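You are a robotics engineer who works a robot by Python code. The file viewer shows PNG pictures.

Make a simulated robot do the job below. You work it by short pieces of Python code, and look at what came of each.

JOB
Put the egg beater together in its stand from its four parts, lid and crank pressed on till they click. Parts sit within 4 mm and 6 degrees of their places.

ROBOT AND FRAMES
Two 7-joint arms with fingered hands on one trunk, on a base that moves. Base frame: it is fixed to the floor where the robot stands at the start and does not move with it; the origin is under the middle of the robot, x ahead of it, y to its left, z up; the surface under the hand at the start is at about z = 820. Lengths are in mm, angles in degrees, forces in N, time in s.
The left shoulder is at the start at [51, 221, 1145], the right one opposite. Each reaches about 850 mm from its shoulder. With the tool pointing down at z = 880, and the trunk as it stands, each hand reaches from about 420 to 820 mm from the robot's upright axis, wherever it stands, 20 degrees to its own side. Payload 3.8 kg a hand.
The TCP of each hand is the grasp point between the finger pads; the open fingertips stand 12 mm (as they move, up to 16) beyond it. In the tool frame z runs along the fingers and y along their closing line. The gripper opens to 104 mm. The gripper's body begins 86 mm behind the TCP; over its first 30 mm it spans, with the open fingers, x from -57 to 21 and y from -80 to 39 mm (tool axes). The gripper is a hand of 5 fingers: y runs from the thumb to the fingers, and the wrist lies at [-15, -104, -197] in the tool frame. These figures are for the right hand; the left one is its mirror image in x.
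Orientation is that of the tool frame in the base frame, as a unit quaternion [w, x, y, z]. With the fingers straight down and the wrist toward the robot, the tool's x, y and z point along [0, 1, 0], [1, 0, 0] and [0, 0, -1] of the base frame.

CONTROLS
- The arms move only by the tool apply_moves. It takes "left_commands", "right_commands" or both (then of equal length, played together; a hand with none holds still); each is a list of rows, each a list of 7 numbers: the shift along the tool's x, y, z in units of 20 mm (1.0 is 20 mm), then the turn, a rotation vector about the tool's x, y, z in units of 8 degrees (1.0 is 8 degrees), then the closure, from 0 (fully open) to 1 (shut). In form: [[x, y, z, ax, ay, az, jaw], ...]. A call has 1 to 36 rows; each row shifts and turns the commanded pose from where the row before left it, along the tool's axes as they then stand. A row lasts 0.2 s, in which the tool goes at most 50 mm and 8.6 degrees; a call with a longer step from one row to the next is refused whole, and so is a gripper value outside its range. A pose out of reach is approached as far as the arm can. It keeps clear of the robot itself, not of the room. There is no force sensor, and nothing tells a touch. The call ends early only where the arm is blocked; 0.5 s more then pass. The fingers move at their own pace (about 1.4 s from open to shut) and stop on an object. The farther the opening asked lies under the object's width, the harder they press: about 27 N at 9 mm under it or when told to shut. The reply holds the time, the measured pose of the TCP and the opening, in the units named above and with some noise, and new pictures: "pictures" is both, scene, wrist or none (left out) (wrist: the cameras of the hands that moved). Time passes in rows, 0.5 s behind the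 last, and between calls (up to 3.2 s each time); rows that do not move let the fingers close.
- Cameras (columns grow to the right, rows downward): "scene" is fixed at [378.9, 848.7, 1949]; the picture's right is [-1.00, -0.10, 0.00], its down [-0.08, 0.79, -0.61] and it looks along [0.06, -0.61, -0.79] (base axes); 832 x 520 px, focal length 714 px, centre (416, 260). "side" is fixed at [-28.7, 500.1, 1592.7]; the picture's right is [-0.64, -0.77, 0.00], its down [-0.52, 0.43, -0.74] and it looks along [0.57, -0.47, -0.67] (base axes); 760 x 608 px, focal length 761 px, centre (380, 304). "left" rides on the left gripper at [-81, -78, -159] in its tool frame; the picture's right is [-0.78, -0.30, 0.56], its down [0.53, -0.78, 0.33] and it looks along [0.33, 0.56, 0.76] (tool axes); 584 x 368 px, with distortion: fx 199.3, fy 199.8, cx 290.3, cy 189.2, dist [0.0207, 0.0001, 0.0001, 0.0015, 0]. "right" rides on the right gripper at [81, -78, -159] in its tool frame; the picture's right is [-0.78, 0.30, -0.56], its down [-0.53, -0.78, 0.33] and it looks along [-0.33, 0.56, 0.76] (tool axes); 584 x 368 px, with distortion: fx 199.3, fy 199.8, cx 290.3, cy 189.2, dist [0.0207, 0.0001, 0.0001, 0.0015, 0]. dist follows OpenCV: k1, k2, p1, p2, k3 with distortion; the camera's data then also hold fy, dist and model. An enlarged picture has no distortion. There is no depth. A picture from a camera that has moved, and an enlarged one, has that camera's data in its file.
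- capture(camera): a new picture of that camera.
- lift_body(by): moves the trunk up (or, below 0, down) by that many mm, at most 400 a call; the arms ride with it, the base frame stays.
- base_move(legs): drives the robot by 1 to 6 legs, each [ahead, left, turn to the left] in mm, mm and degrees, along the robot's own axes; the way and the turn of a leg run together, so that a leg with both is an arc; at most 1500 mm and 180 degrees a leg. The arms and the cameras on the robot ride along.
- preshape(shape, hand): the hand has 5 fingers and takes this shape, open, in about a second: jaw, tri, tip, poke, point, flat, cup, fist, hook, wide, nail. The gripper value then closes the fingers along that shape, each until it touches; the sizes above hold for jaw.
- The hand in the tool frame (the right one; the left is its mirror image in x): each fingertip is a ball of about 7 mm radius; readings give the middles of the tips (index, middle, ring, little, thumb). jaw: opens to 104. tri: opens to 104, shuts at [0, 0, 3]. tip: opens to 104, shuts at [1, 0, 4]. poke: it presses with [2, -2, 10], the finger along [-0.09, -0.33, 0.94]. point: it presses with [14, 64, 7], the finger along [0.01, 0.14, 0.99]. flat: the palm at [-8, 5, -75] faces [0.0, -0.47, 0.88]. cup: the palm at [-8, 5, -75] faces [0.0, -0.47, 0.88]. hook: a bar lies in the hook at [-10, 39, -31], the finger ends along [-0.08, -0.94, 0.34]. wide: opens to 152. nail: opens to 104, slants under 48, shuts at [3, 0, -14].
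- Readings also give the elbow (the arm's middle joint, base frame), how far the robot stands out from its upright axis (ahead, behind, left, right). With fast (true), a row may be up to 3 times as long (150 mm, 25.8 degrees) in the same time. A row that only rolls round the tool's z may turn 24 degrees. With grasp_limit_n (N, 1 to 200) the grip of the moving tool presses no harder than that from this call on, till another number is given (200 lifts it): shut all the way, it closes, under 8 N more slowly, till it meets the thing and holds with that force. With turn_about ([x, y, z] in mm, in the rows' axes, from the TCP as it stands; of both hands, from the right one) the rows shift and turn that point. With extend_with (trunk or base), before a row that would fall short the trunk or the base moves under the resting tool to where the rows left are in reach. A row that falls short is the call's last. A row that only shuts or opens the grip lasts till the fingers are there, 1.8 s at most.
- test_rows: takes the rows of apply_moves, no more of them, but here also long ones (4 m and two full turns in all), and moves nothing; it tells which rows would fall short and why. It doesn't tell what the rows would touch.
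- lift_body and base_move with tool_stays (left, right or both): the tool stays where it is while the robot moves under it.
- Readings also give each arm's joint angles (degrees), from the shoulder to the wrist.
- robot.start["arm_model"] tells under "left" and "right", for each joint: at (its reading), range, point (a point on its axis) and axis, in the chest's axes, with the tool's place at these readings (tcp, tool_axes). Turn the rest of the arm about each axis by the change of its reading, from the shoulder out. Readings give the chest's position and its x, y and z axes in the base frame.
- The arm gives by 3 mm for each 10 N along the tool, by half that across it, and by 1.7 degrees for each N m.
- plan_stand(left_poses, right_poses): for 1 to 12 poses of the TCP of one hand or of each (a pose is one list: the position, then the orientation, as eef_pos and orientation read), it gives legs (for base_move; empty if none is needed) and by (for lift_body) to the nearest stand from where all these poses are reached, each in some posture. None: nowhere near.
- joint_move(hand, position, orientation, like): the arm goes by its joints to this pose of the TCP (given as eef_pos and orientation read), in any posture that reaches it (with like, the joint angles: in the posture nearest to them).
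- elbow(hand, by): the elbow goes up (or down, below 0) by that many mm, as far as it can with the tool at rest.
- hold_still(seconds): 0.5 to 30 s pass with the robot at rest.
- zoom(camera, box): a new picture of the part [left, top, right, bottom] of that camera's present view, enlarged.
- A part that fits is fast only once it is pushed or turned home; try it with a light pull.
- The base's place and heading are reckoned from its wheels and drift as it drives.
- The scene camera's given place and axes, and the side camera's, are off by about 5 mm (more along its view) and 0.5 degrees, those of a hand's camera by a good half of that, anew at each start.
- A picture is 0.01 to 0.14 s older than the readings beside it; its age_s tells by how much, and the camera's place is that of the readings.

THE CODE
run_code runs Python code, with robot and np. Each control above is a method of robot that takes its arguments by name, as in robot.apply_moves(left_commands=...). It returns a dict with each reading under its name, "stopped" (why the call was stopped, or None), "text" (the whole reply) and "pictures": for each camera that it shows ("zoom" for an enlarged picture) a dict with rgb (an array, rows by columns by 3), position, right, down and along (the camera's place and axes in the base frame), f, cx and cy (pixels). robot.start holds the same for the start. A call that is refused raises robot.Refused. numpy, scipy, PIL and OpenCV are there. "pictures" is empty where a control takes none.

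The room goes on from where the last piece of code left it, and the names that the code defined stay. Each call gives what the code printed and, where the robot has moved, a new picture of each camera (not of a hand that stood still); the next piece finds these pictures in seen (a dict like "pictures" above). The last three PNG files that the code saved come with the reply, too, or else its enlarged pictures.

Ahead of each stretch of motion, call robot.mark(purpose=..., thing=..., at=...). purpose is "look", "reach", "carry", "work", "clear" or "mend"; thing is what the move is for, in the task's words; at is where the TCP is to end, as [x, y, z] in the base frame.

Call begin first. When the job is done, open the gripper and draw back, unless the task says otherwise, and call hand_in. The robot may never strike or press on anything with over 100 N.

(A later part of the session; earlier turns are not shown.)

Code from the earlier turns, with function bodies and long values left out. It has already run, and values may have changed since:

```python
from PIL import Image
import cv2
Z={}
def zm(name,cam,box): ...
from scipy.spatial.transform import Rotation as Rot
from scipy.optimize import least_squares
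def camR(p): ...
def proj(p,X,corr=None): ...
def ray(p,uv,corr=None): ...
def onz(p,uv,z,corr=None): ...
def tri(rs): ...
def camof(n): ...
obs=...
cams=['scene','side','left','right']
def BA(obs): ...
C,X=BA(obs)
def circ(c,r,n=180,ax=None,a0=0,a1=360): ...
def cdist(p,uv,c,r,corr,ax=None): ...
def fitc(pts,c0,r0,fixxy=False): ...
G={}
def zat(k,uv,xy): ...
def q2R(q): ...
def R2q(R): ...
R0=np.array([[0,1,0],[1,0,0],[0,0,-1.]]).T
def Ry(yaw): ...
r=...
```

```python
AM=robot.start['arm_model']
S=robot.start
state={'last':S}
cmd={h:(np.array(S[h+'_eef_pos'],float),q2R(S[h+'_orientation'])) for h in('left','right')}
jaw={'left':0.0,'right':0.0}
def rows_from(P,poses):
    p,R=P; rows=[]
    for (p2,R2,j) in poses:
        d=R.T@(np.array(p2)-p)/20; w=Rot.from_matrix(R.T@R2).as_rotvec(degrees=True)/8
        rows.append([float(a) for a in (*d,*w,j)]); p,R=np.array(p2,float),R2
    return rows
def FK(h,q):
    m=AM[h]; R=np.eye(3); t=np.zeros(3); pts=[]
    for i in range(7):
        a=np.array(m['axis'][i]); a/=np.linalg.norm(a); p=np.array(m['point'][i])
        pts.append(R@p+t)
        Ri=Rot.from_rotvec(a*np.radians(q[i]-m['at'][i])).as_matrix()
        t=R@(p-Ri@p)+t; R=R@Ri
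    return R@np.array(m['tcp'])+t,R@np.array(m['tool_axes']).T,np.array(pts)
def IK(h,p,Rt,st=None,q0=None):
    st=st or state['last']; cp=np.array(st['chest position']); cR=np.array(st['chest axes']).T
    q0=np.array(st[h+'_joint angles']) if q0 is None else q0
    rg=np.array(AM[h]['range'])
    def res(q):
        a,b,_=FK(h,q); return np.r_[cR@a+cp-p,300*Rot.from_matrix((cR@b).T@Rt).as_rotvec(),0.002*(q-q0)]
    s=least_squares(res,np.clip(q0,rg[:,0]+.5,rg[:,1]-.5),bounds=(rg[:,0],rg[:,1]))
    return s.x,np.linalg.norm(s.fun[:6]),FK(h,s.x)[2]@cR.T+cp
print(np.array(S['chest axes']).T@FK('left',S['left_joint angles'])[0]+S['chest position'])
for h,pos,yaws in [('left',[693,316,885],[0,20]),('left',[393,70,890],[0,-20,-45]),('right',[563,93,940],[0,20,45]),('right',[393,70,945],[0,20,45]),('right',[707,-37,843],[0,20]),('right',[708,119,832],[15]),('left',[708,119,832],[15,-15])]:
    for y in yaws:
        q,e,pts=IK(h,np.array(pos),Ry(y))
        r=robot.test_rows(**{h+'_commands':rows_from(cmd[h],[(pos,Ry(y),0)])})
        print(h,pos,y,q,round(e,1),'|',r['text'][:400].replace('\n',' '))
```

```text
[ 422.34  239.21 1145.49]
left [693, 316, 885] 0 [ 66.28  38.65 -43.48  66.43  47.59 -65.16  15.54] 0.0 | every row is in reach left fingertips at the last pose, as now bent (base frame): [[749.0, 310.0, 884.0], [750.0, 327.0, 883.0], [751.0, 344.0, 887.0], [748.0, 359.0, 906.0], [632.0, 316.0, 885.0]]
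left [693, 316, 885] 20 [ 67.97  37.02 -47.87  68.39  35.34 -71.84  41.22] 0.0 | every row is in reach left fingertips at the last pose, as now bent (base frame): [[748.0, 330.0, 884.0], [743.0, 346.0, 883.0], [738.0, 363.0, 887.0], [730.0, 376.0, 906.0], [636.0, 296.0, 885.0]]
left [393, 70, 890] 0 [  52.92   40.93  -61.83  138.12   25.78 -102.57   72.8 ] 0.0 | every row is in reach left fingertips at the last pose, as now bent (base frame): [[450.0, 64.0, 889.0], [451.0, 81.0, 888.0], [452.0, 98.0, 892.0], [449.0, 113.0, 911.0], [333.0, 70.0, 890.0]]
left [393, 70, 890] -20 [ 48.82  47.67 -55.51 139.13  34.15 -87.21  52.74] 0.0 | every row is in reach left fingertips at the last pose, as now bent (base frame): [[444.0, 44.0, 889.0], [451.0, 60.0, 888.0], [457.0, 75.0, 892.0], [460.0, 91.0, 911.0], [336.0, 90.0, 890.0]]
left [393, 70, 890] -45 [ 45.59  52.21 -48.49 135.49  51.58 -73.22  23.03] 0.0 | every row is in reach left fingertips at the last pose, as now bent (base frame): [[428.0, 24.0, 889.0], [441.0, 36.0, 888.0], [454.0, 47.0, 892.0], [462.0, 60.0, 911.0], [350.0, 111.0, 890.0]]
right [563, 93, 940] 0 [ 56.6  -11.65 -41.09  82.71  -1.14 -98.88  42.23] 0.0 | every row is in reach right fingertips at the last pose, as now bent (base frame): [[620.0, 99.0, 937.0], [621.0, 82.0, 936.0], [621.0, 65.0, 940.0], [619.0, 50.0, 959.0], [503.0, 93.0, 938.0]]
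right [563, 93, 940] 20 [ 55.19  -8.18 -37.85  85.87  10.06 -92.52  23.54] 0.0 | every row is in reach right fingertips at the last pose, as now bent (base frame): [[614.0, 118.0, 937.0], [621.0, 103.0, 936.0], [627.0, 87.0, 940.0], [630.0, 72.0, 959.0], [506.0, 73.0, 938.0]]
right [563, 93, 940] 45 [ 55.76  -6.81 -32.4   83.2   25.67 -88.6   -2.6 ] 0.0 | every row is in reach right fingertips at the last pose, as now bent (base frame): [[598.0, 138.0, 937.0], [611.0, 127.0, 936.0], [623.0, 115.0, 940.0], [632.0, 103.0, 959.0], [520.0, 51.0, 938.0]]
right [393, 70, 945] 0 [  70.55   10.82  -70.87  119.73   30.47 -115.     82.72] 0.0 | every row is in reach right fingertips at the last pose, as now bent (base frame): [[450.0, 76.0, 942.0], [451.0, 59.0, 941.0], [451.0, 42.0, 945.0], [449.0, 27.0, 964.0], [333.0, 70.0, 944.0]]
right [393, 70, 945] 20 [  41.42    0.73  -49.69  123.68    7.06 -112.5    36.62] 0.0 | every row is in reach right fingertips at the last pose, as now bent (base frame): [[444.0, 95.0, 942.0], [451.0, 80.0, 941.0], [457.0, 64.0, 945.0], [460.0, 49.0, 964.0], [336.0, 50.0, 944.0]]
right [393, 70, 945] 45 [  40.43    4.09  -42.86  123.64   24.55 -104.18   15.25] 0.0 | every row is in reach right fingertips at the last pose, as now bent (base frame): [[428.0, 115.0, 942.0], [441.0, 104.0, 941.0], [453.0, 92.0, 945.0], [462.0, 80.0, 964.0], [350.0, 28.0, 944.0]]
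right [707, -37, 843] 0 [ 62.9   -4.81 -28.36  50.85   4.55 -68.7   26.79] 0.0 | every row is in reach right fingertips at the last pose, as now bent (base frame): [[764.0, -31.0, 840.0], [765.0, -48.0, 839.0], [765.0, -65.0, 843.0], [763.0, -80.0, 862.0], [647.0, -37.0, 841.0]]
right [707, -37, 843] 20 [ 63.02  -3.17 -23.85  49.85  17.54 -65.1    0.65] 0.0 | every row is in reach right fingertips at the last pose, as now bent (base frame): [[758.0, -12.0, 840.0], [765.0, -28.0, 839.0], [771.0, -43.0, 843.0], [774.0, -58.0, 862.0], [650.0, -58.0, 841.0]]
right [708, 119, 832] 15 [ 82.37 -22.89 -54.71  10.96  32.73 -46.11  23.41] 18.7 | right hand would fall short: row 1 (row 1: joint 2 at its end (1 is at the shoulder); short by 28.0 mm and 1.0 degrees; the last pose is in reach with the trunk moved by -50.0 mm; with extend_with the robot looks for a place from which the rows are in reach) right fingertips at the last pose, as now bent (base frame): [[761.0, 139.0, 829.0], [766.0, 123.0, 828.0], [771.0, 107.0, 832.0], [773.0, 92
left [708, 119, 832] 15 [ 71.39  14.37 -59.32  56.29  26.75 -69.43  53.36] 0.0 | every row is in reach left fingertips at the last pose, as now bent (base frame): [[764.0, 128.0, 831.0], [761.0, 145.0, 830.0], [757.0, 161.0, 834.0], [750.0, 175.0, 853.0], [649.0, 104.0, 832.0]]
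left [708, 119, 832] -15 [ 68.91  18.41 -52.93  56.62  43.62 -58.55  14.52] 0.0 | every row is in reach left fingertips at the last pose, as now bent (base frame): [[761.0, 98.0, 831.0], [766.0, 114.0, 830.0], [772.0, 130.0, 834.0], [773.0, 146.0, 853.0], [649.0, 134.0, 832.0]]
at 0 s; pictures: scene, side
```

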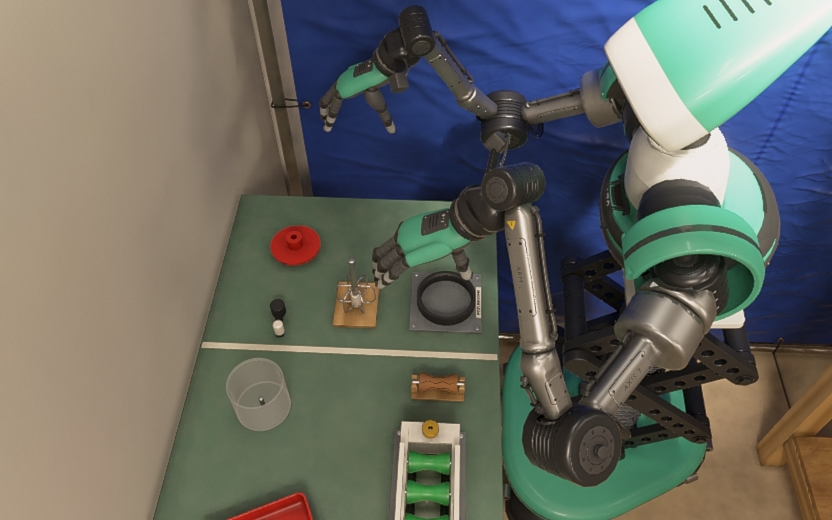

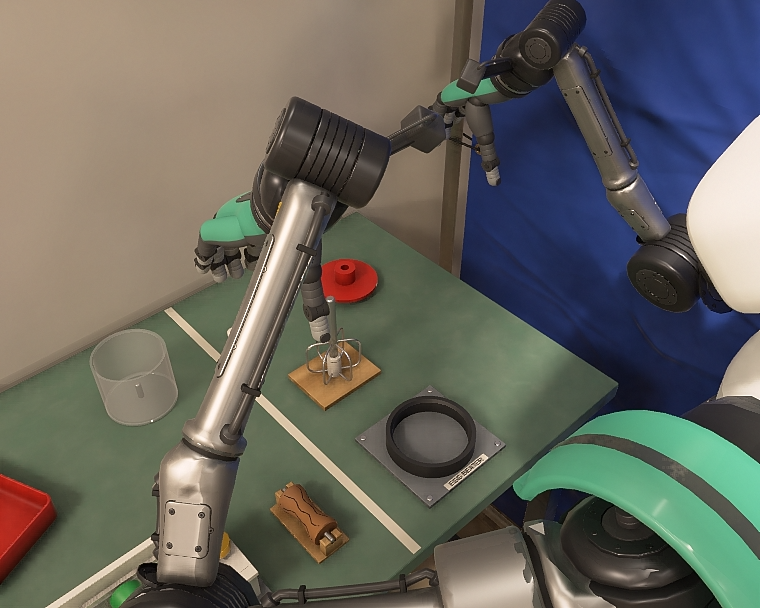

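```python
def overlay(name,curves=(),pts=(),scale=1,out=None,corr='auto',p=None):
    p=p or Z[name]; cr=C[camof(name)] if isinstance(corr,str) else corr
    im=np.ascontiguousarray(p['rgb']).copy()
    if scale!=1: im=cv2.resize(im,None,fx=scale,fy=scale,interpolation=cv2.INTER_CUBIC)
    for cv in curves:
        Q=(proj(p,cv,cr))*scale
        for q in Q:
            if abs(q).max()<5000: cv2.circle(im,(int(round(q[0])),int(round(q[1]))),0,(0,255,255),-1)
    for x in pts:
        q=proj(p,x,cr)[0]*scale; cv2.drawMarker(im,(int(round(q[0])),int(round(q[1]))),(255,255,0),cv2.MARKER_CROSS,9,1)
    Image.fromarray(im).save(out or name+'_o.png'); return im
def ball(p,x,r=7):
    d=x-np.array(p['position']); d/=np.linalg.norm(d); a=np.cross(d,[0,0,1.]); a/=np.linalg.norm(a); b=np.cross(d,a)
    return circ(x,r,40,np.array([a,b,d]).T)
def tips(h,st=None):
    st=st or state['last']; return np.array(st[h+'_fingertips'])@q2R(st[h+'_orientation']).T+np.array(st[h+'_eef_pos'])
def zq(name,cam,box):
    r=robot.zoom(camera=cam,box=[int(round(b)) for b in box]); Z[name]=r['pictures']['zoom']; return Z[name]
zq('sc6','scene',[300,50,430,150]); zq('sc7','scene',[360,210,490,300]); zq('sd4','side',[180,200,350,350])
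overlay('sc6',[ball(Z['sc6'],t) for t in tips('right')],tips('right'))
overlay('sc7',[ball(Z['sc7'],t) for t in tips('left')],tips('left'))
overlay('sd4',[ball(Z['sd4'],t) for t in tips('left')],tips('left'));
```

```text
at 0 s; pictures: sc6_o.png, sc7_o.png, sd4_o.png
```

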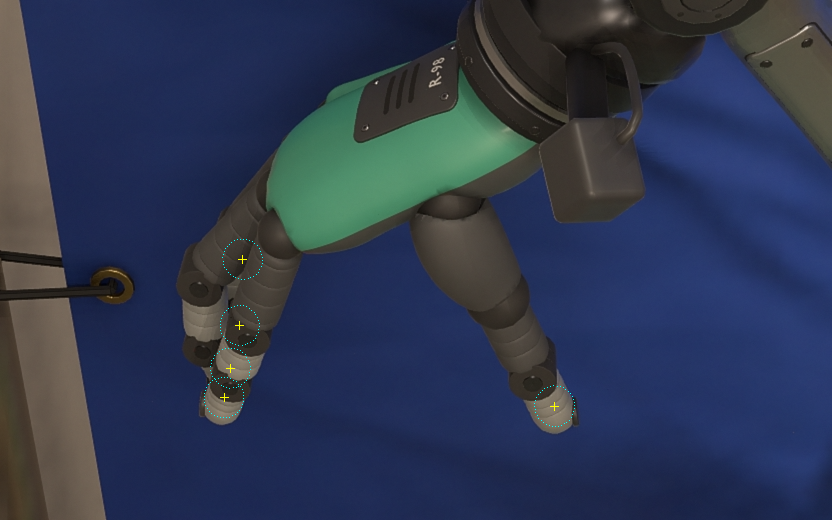

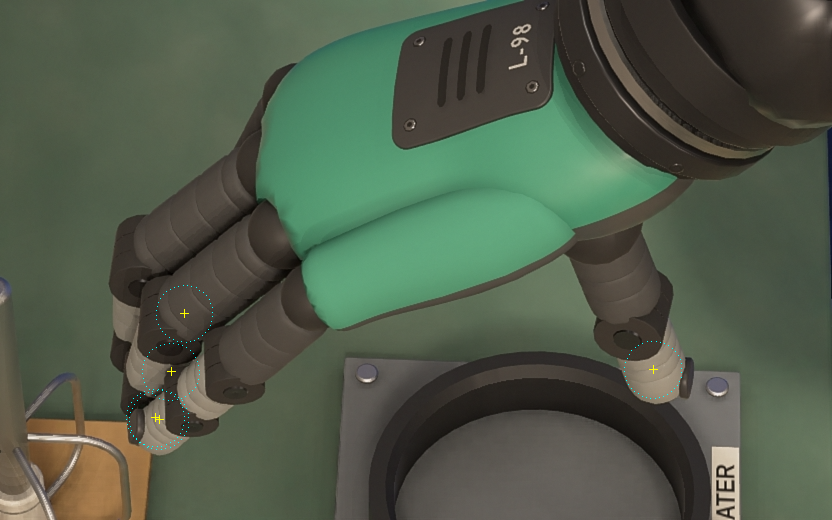

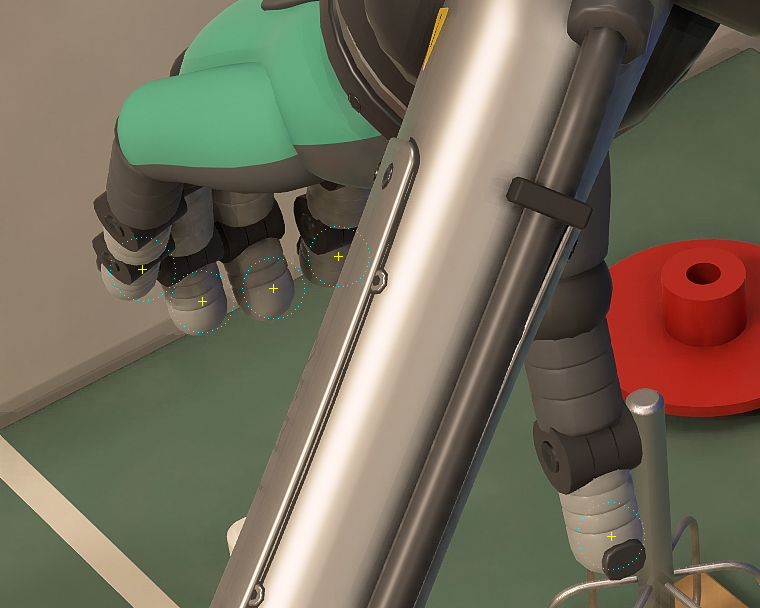

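```python
zq('sc8','scene',[300,85,410,140])
def onplane(p,uv,pt,n,corr):
    c,d=ray(p,uv,corr); return c+d*((pt-c)@n)/(d@n)
Pr,Rr=np.array(S['right_eef_pos']),q2R(S['right_orientation'])
for nm,x,uvs in [('thumb',0.7,[(554,433),(534,417),(528,402),(511,383),(510,368),(487,335),(470,305),(425,262),(412,225)]),('index',6.2,[(222,424),(241,410),(250,390),(262,365),(271,340),(290,295),(300,255)])]:
    for uv in uvs: print(nm,uv,Rr.T@(onplane(Z['sc6'],uv,Pr+Rr[:,0]*x,Rr[:,0],C['scene'])-Pr))
Image.fromarray(cv2.resize(Z['sc8']['rgb'],None,fx=1.5,fy=1.5,interpolation=cv2.INTER_CUBIC)).save('sc8.png')
zq('sd5','side',[400,70,530,200]); Image.fromarray(Z['sd5']['rgb']).save('sd5.png')
zq('r4','right',[230,130,420,320]); Image.fromarray(Z['r4']['rgb']).save('r4.png')
```

```text
thumb (554, 433) [  0.7  -58.43  14.59]
thumb (534, 417) [  0.7  -51.49   7.69]
thumb (528, 402) [  0.7  -49.56   0.88]
thumb (511, 383) [  0.7  -43.82  -7.39]
thumb (510, 368) [  0.7  -43.71 -14.23]
thumb (487, 335) [  0.7  -36.19 -28.48]
thumb (470, 305) [  0.7  -30.82 -41.34]
thumb (425, 262) [  0.7  -16.16 -58.87]
thumb (412, 225) [  0.7  -12.57 -74.35]
index (222, 424) [ 6.2  59.99 15.62]
index (241, 410) [ 6.2  52.47  8.41]
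index (250, 390) [ 6.2  48.37 -1.22]
index (262, 365) [  6.2   43.04 -13.13]
index (271, 340) [  6.2   38.84 -24.77]
index (290, 295) [  6.2   30.47 -45.39]
index (300, 255) [  6.2   25.59 -63.08]
at 0 s; pictures: sc8.png, sd5.png, r4.png
```

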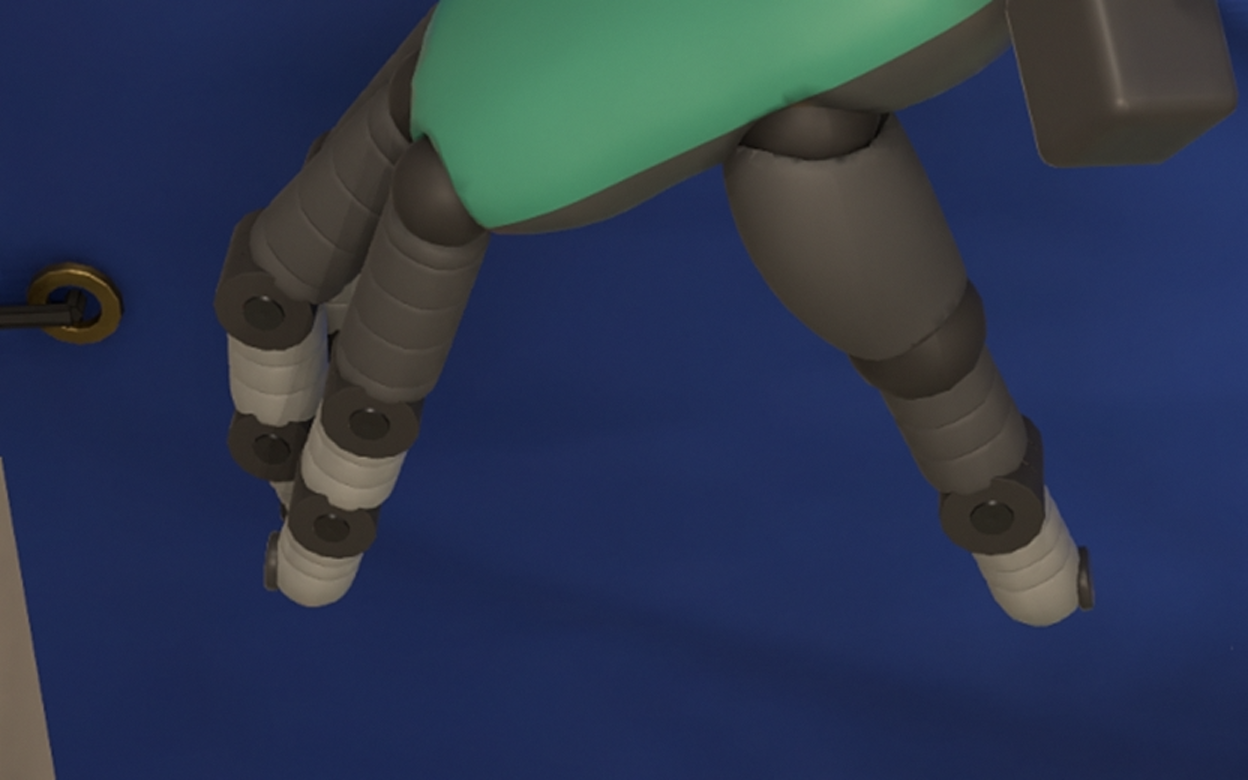

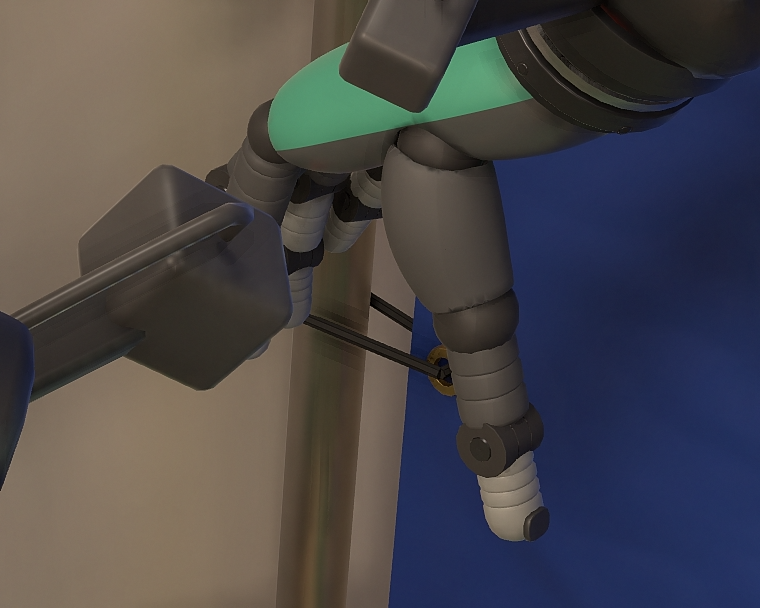

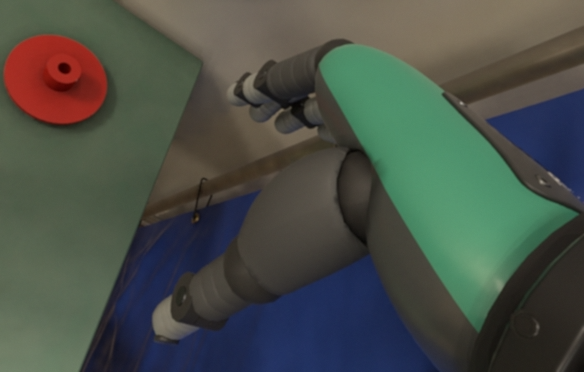

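```python
from scipy.interpolate import PchipInterpolator
from scipy.spatial.transform import Slerp
def plan(h,wps,R1=None,j1=None,v=35,n=None,rot=(0,1),jw=(0,1),blend=25):
    p0,Ra=cmd[h]; R1=Ra if R1 is None else R1; j0=jaw[h]; j1=j0 if j1 is None else j1
    W=[p0]+[np.array(w,float) for w in wps]
    pts=[W[0]]
    for i in range(1,len(W)-1):
        a,b,c=W[i-1],W[i],W[i+1]
        r=min(blend,np.linalg.norm(b-a)*.5,np.linalg.norm(c-b)*.5)
        A=b+(a-b)/np.linalg.norm(a-b)*r; B=b+(c-b)/np.linalg.norm(c-b)*r
        for t in np.linspace(0,1,12): pts.append((1-t)**2*A+2*t*(1-t)*b+t*t*B)
    pts.append(W[-1]); pts=np.array(pts)
    s=np.r_[0,np.cumsum(np.linalg.norm(np.diff(pts,axis=0),axis=1)+1e-9)]; L=s[-1]
    ang=np.degrees(Rot.from_matrix(Ra.T@R1).magnitude())/(rot[1]-rot[0])
    if n is None: n=int(max(1,np.ceil(max(L/v,ang/6)/0.78)))
    t=(np.arange(n)+.5)/n; w=np.minimum(1,np.minimum(t,1-t)/0.22+0.05); u=np.cumsum(w)/w.sum()
    sl=Slerp([0,1],Rot.from_matrix([Ra,R1])); out=[]
    for x in u:
        p=np.array([np.interp(x*L,s,pts[:,k]) for k in range(3)])
        a=np.clip((x-rot[0])/(rot[1]-rot[0]),0,1); b=np.clip((x-jw[0])/(jw[1]-jw[0]),0,1)
        out.append((p,sl(a).as_matrix(),float(j0+(j1-j0)*b)))
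    return out
log=[]
def show(r,hs=('left','right')):
    print('t',r.get('time'),'stopped',r['stopped'])
    for h in hs:
        p=np.array(r[h+'_eef_pos']); R=q2R(r[h+'_orientation'])
        print(h,p,'err',p-cmd[h][0],'rot err',Rot.from_matrix(R@cmd[h][1].T).as_rotvec(degrees=True),'gap',r[h+'_finger_gap'],'\n  tips',r[h+'_fingertips'],'\n  q',r[h+'_joint angles'],'elbow',r[h+'_elbow'])
    print('base',r['robot x, y, heading'],'chest',r['chest position'])
def mkrows(P):
    n=max(len(v) for v in P.values()); kw={}
    for h,v in P.items():
        v=list(v)+[v[-1]]*(n-len(v)); kw[h+'_commands']=rows_from(cmd[h],v)
    return kw
def test(**P):
    r=robot.test_rows(**mkrows(P)); print('TEST',r['text'][:300].split('\n')[0]); return 'every row is in reach' in r['text']
def go(extra=None,**P):
    r=robot.apply_moves(**mkrows(P),**(extra or {}))
    for h,v in P.items(): cmd[h]=(np.array(v[-1][0]),v[-1][1]); jaw[h]=v[-1][2]
    state['last']=r; log.append(r); show(r,list(P)); return r
print('far table edge',onz(S['pictures']['scene'],(203,343),820,C['scene']),onz(S['pictures']['scene'],(180,420),820,C['scene']),onz(S['pictures']['scene'],(241,196),820,C['scene']))
robot.mark(purpose='reach',thing='cup (jar of the egg beater)',at=[693,316,891])
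r=robot.preshape(shape='wide',hand='left'); state['last']=r; show(r)
P=plan('left',[[690,318,1010],[692,319,945]],Ry(0),j1=0.15,blend=60)
if test(left=P): r=go(left=P)
```

```text
far table edge [832.43 202.62 820.  ] [829.26 355.93 820.  ] [ 852.75 -165.7   820.  ]
t 0.9 stopped None
left [ 423.4  239.6 1143.9] err [0.1 0.  0.1] rot err [0. 0. 0.] gap 150.2 
  tips [[-5.3, 82.2, -13.3], [11.6, 81.7, -11.6], [27.5, 78.1, -13.3], [43.4, 72.8, -32.9], [0.4, -82.8, -14.1]] 
  q [75.6, 56.7, -23.4, 126.4, 72.3, -115.2, 48.0] elbow [219.1, 458.4, 1102.8]
right [ 574.9 -137.4 1069.1] err [ 0.  -0.1  0. ] rot err [0. 0. 0.] gap 103.6 
  tips [[6.2, 58.2, 2.9], [-10.9, 58.9, 4.2], [-29.1, 58.3, 0.0], [-42.1, 57.6, -19.4], [0.7, -58.8, 1.8]] 
  q [63.2, 8.7, -17.8, 101.0, 14.8, -115.1, 21.0] elbow [306.1, -254.0, 1004.8]
base [-0.8, 0.9, -0.0] chest [12.6, -0.1, 1150.2]
TEST every row is in reach
t 4.3 stopped None
left [691.6 317.2 946.3] err [-0.4 -1.8  1.3] rot err [-0.08  0.08  0.  ] gap 130.6 
  tips [[-6.4, 71.8, -4.7], [11.5, 72.2, -3.8], [26.9, 72.9, -7.6], [43.0, 70.0, -27.3], [0.2, -72.4, -4.5]] 
  q [73.8, 41.1, -47.0, 68.1, 52.1, -70.5, 16.5] elbow [273.5, 397.0, 1067.3]
base [-0.8, 0.9, -0.0] chest [12.5, -0.2, 1150.4]
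at 4 s; pictures: scene, left, side
```

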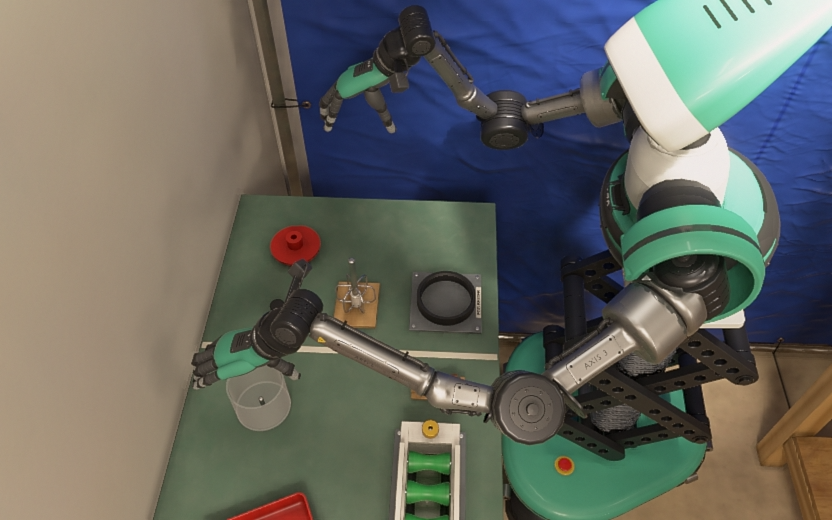

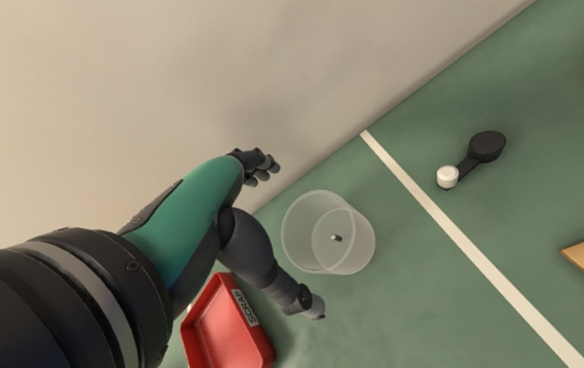

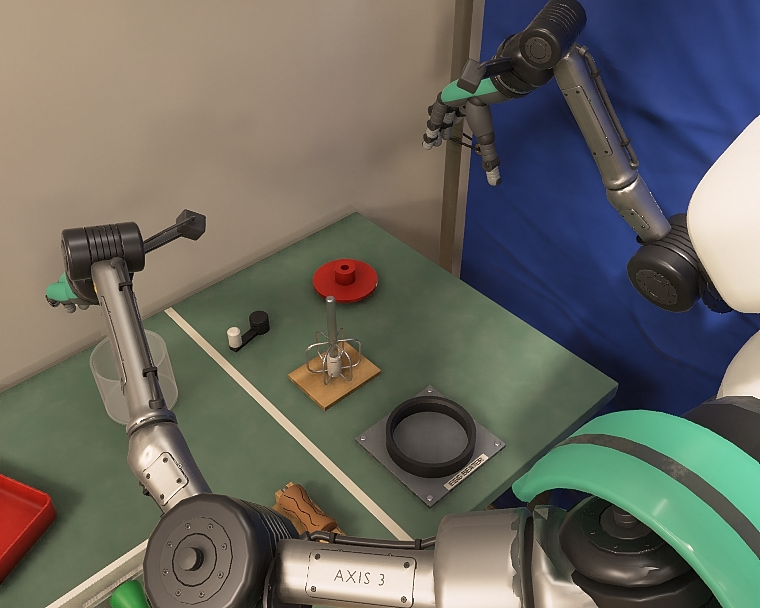

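```python
p=zq('l5','left',[265,180,395,290]); print(p['position'], q2R(r['left_orientation']).T@(p['position']-r['left_eef_pos']))
overlay('l5',[circ([693.6,315.9,902.5],47),circ([693.6,315.9,820],47)],[X['pin']],scale=1.5)
zq('l6','left',[420,115,525,200]); overlay('l6',[circ([708.6,119.4,839.5],14)],[X['hub'],X['knob']],scale=1.5)
zq('sd6','side',[205,250,385,370]); overlay('sd6',[circ([708.6,119.4,839.5],14)],[X['hub'],X['knob'],X['shaft'],X['lid']]);
```

```text
[ 614.6  238.1 1105.5] [ -79.33  -77.23 -158.98]
at 4 s; pictures: l5_o.png, l6_o.png, sd6_o.png
```

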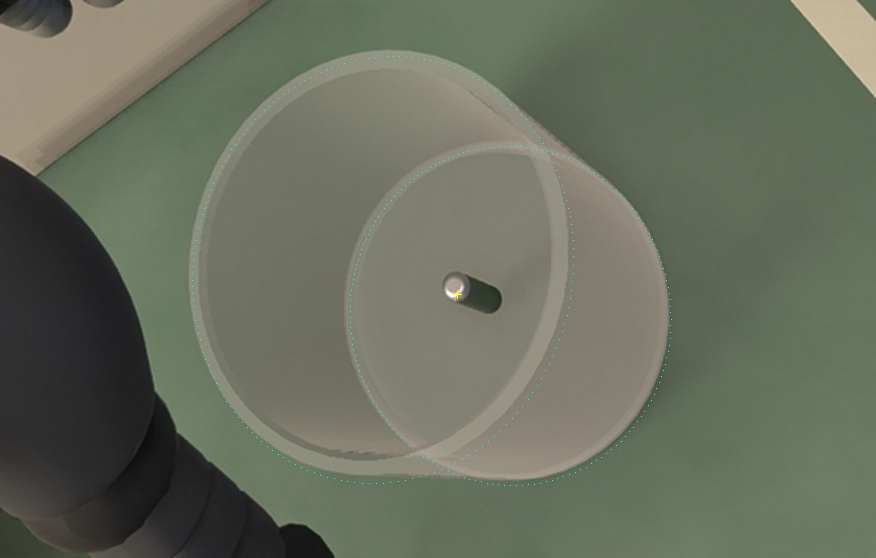

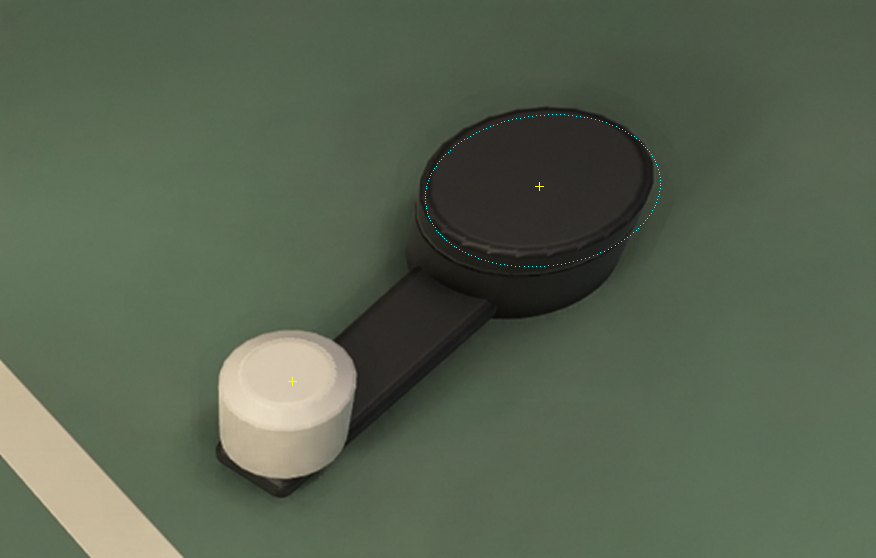

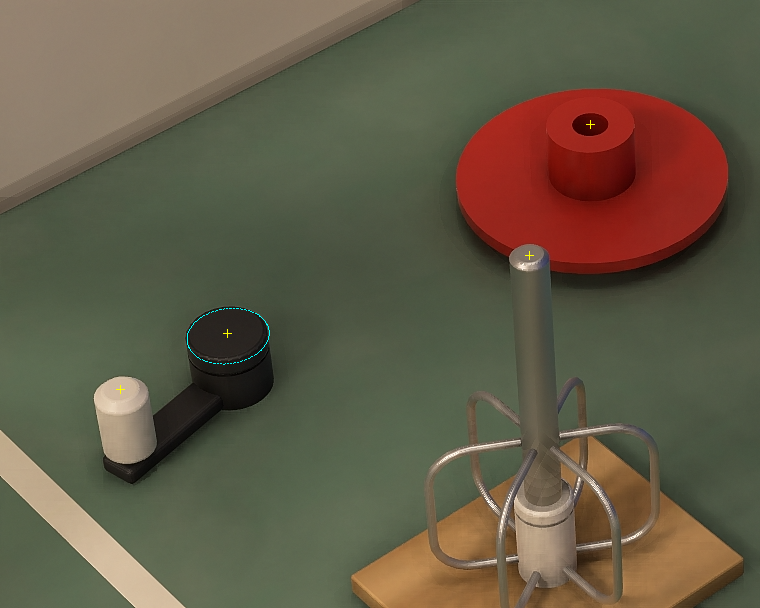

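```python
robot.mark(purpose='reach',thing='cup',at=[694,315.5,890])
P=plan('left',[[694,315.5,890]],j1=0.2,v=20,jw=(0,1))
P+=[(P[-1][0],P[-1][1],0.45)]
r=go(left=P,extra=dict(grasp_limit_n=20))
zq('l7','left',[240,130,420,330]); Image.fromarray(cv2.resize(Z['l7']['rgb'],None,fx=1.5,fy=1.5,interpolation=cv2.INTER_CUBIC)).save('l7.png')
zq('sc9','scene',[185,325,345,440]); overlay('sc9',[circ([693.6,315.9,902.5],47),circ([693.6,315.9,820],47)],[X['pin']]);
```

```text
t 6.6 stopped None
left [693.2 314.4 891.2] err [-0.8 -1.1  1.2] rot err [-0.08  0.08 -0.  ] gap 90.0 
  tips [[-5.3, 52.5, 3.9], [12.0, 50.1, 3.6], [26.6, 49.3, 0.0], [42.2, 47.8, -14.3], [-0.2, -54.7, 2.6]] 
  q [68.9, 40.0, -47.6, 66.7, 50.1, -64.7, 17.1] elbow [268.5, 392.2, 1046.2]
base [-0.8, 0.9, -0.0] chest [12.3, -0.2, 1150.4]
at 7 s; pictures: scene, left, side, l7.png, sc9_o.png
```

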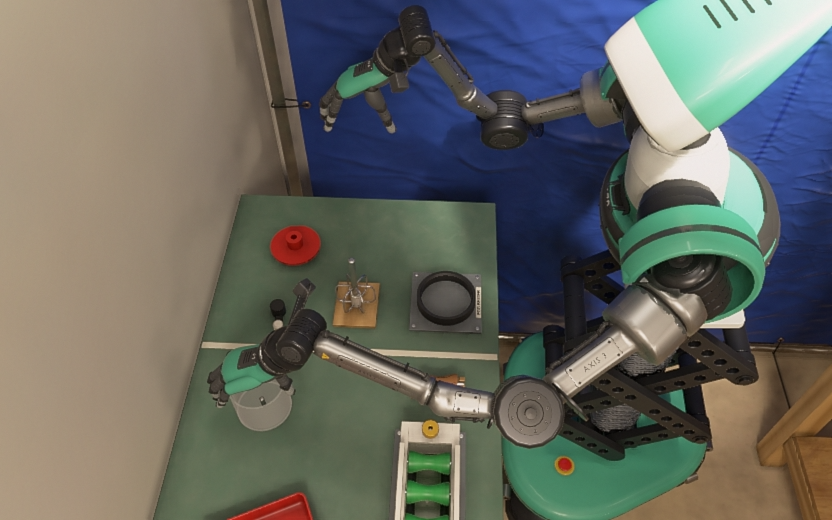

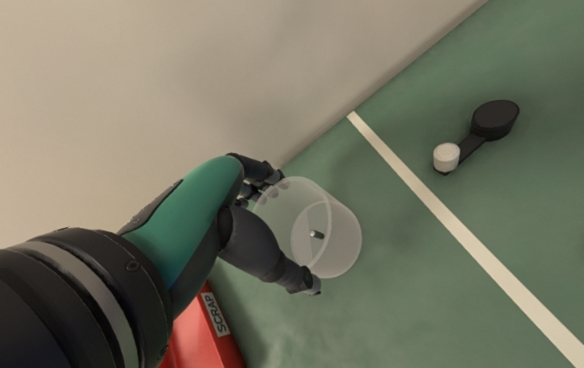

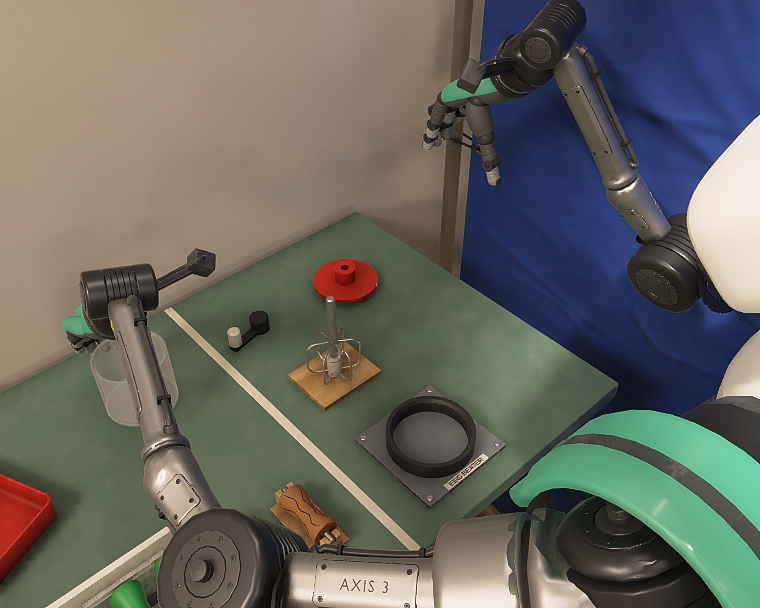

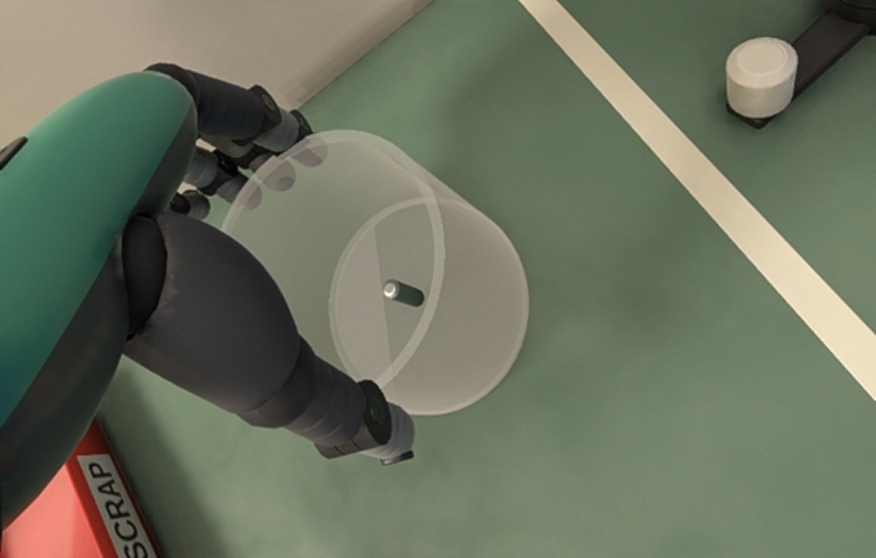

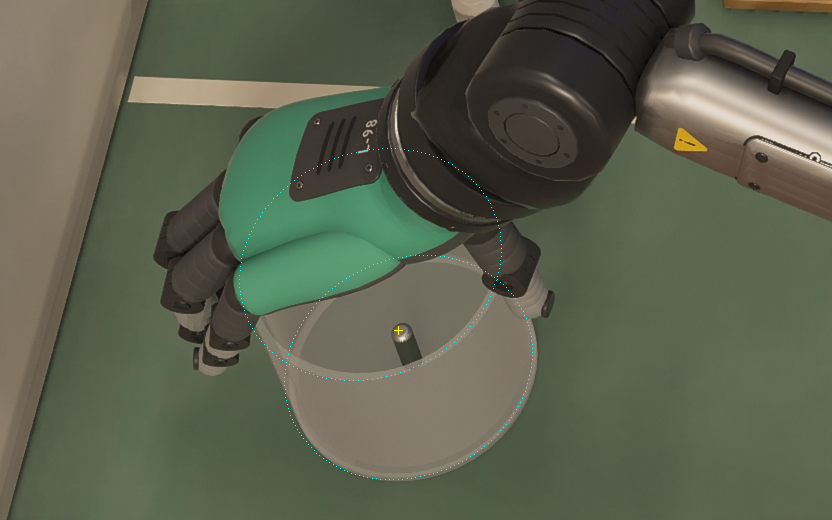

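```python
r=robot.hold_still(seconds=0.5); state['last']=r; show(r,['left'])
zq('l8','left',[240,165,375,300]); zq('sd7','side',[60,300,200,435]); zq('sc10','scene',[200,360,320,440])
for k in('l8','sd7','sc10'): overlay(k,[circ([693.6,315.9,902.5],47),circ([693.6,315.9,820],47)]+[ball(Z[k],t) for t in tips('left')],[X['pin']],scale=1.5 if k=='l8' else 1)
```

```text
t 7.1 stopped None
left [693.3 314.4 891.2] err [-0.7 -1.1  1.2] rot err [-0.    0.16 -0.  ] gap 88.2 
  tips [[-6.4, 50.3, 4.3], [12.0, 50.1, 3.6], [28.1, 44.2, -0.7], [42.6, 44.5, -14.1], [0.1, -53.7, 2.9]] 
  q [69.0, 40.0, -47.7, 66.6, 50.2, -64.8, 17.0] elbow [268.5, 392.2, 1046.2]
base [-0.8, 0.9, -0.0] chest [12.4, -0.2, 1150.4]
at 7 s; pictures: scene, side, l8_o.png, sd7_o.png, sc10_o.png
```

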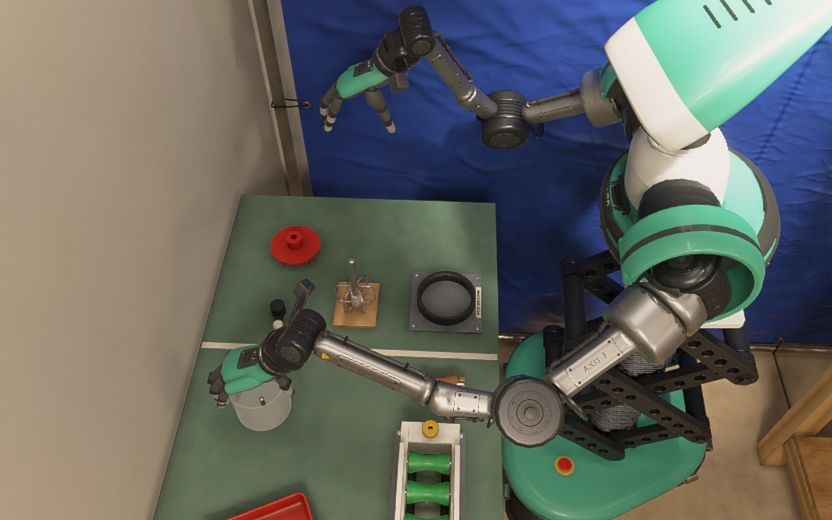

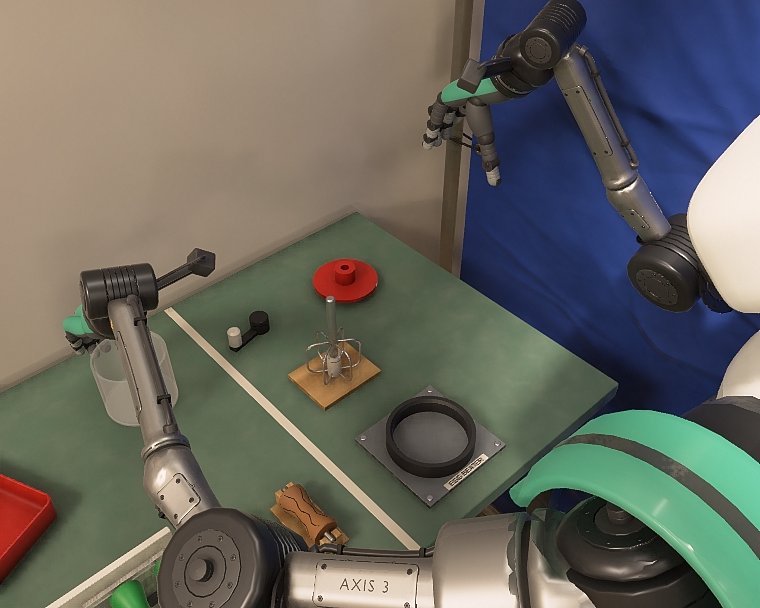

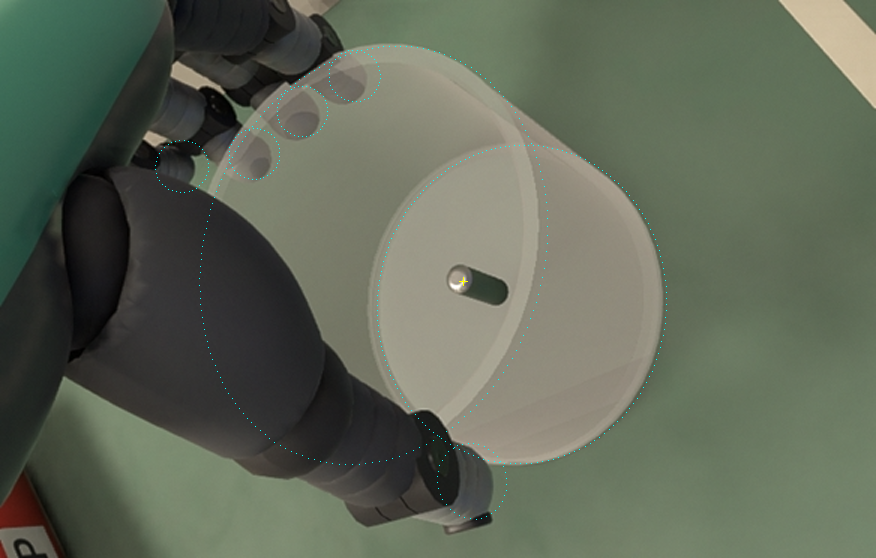

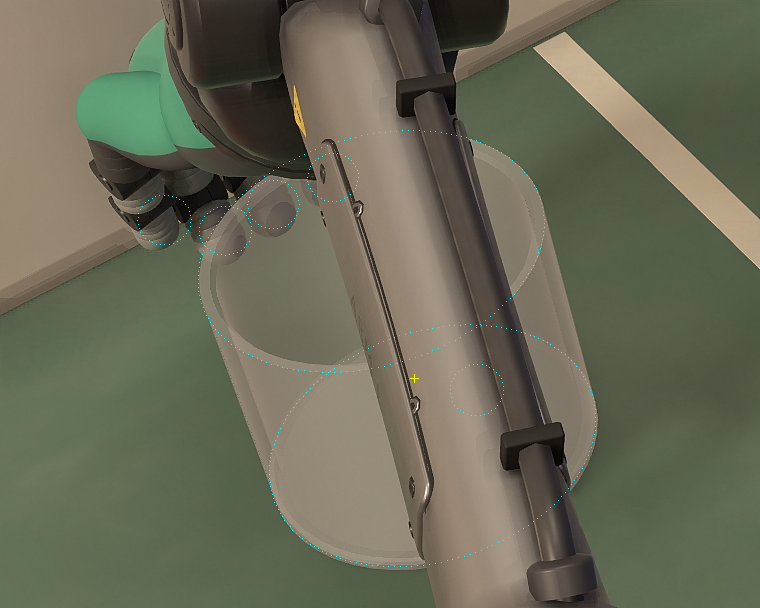

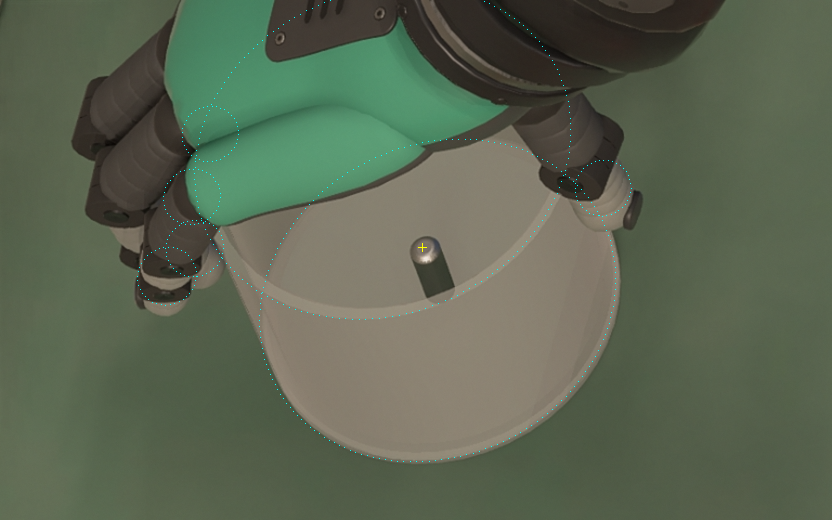

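```python
robot.mark(purpose='carry',thing='cup into the stand',at=[394,69.5,895])
P=plan('left',[[692,315,975],[490,235,975],[394,69.5,970],[394,69.5,930]],Ry(-25),v=32,rot=(0.15,0.88),blend=60)
print(len(P))
if test(left=P): r=go(left=P)
```

```text
21
TEST every row is in reach
t 11.7 stopped None
left [393.9  68.7 932. ] err [-0.1 -0.8  2. ] rot err [ 0.16 -0.04  0.09] gap 88.4 
  tips [[-6.4, 50.3, 4.3], [10.1, 49.4, 4.1], [27.5, 42.9, 0.3], [42.6, 44.5, -14.1], [0.4, -55.3, 3.1]] 
  q [58.6, 49.5, -55.6, 139.7, 45.6, -87.1, 50.6] elbow [220.2, 423.7, 1024.8]
base [-0.8, 0.9, -0.0] chest [12.6, -0.2, 1150.6]
at 12 s; pictures: scene, left, side
```

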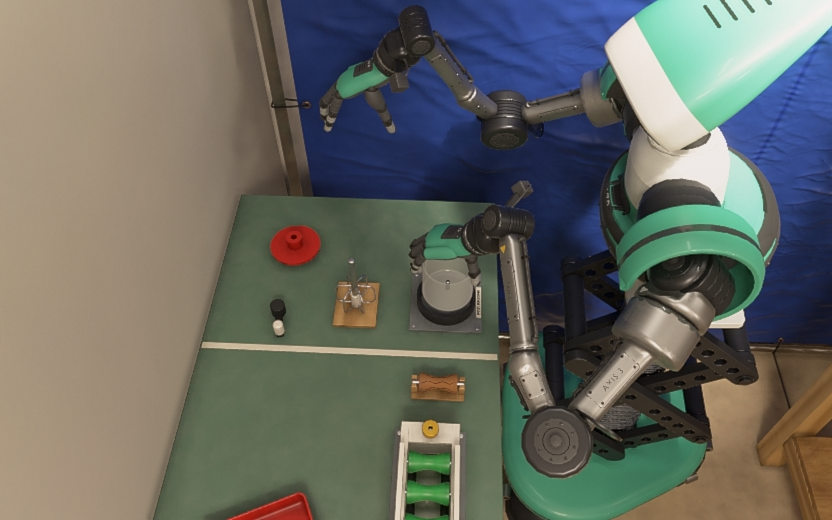

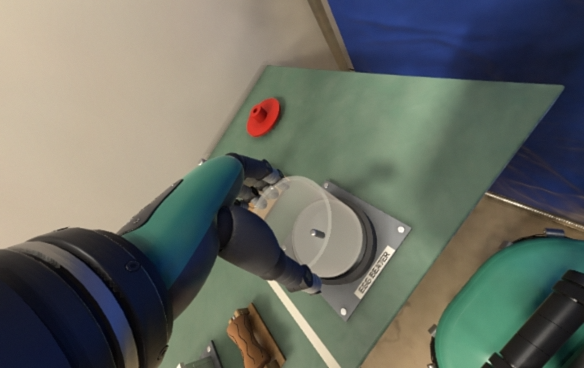

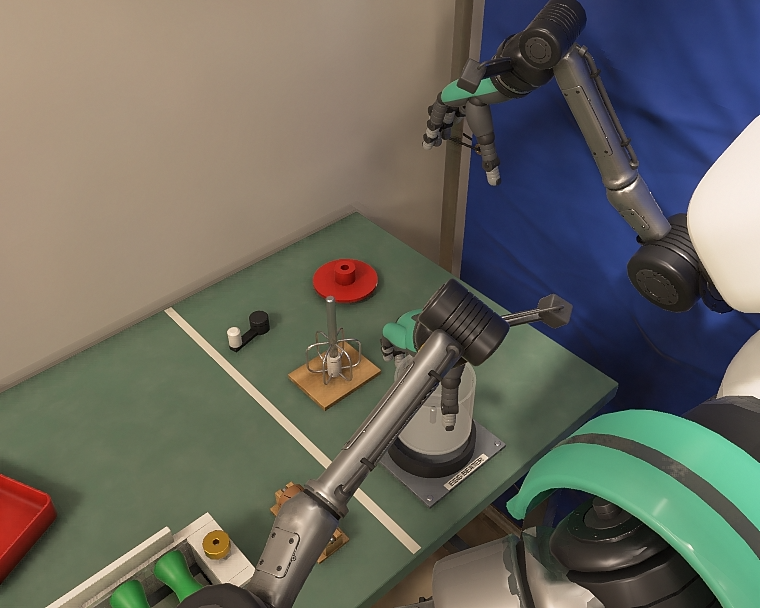

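```python
zq('l9','left',[245,165,420,330]); zq('sd8','side',[360,350,510,510]); zq('sc11','scene',[385,240,510,340])
ring=np.array([393.3,70.3]); 
cb=np.array([393.4,70.6,861.])
for k in('l9','sd8','sc11'): overlay(k,[circ(cb+[0,0,82.5],47),circ(cb,47),circ([*ring,847.3],56)],[cb+[0,0,28.5]]+[X[s] for s in('sA','sB','sC','sD')],scale=2 if k=='l9' else 1.3)
```

```text
at 12 s; pictures: l9_o.png, sd8_o.png, sc11_o.png
```

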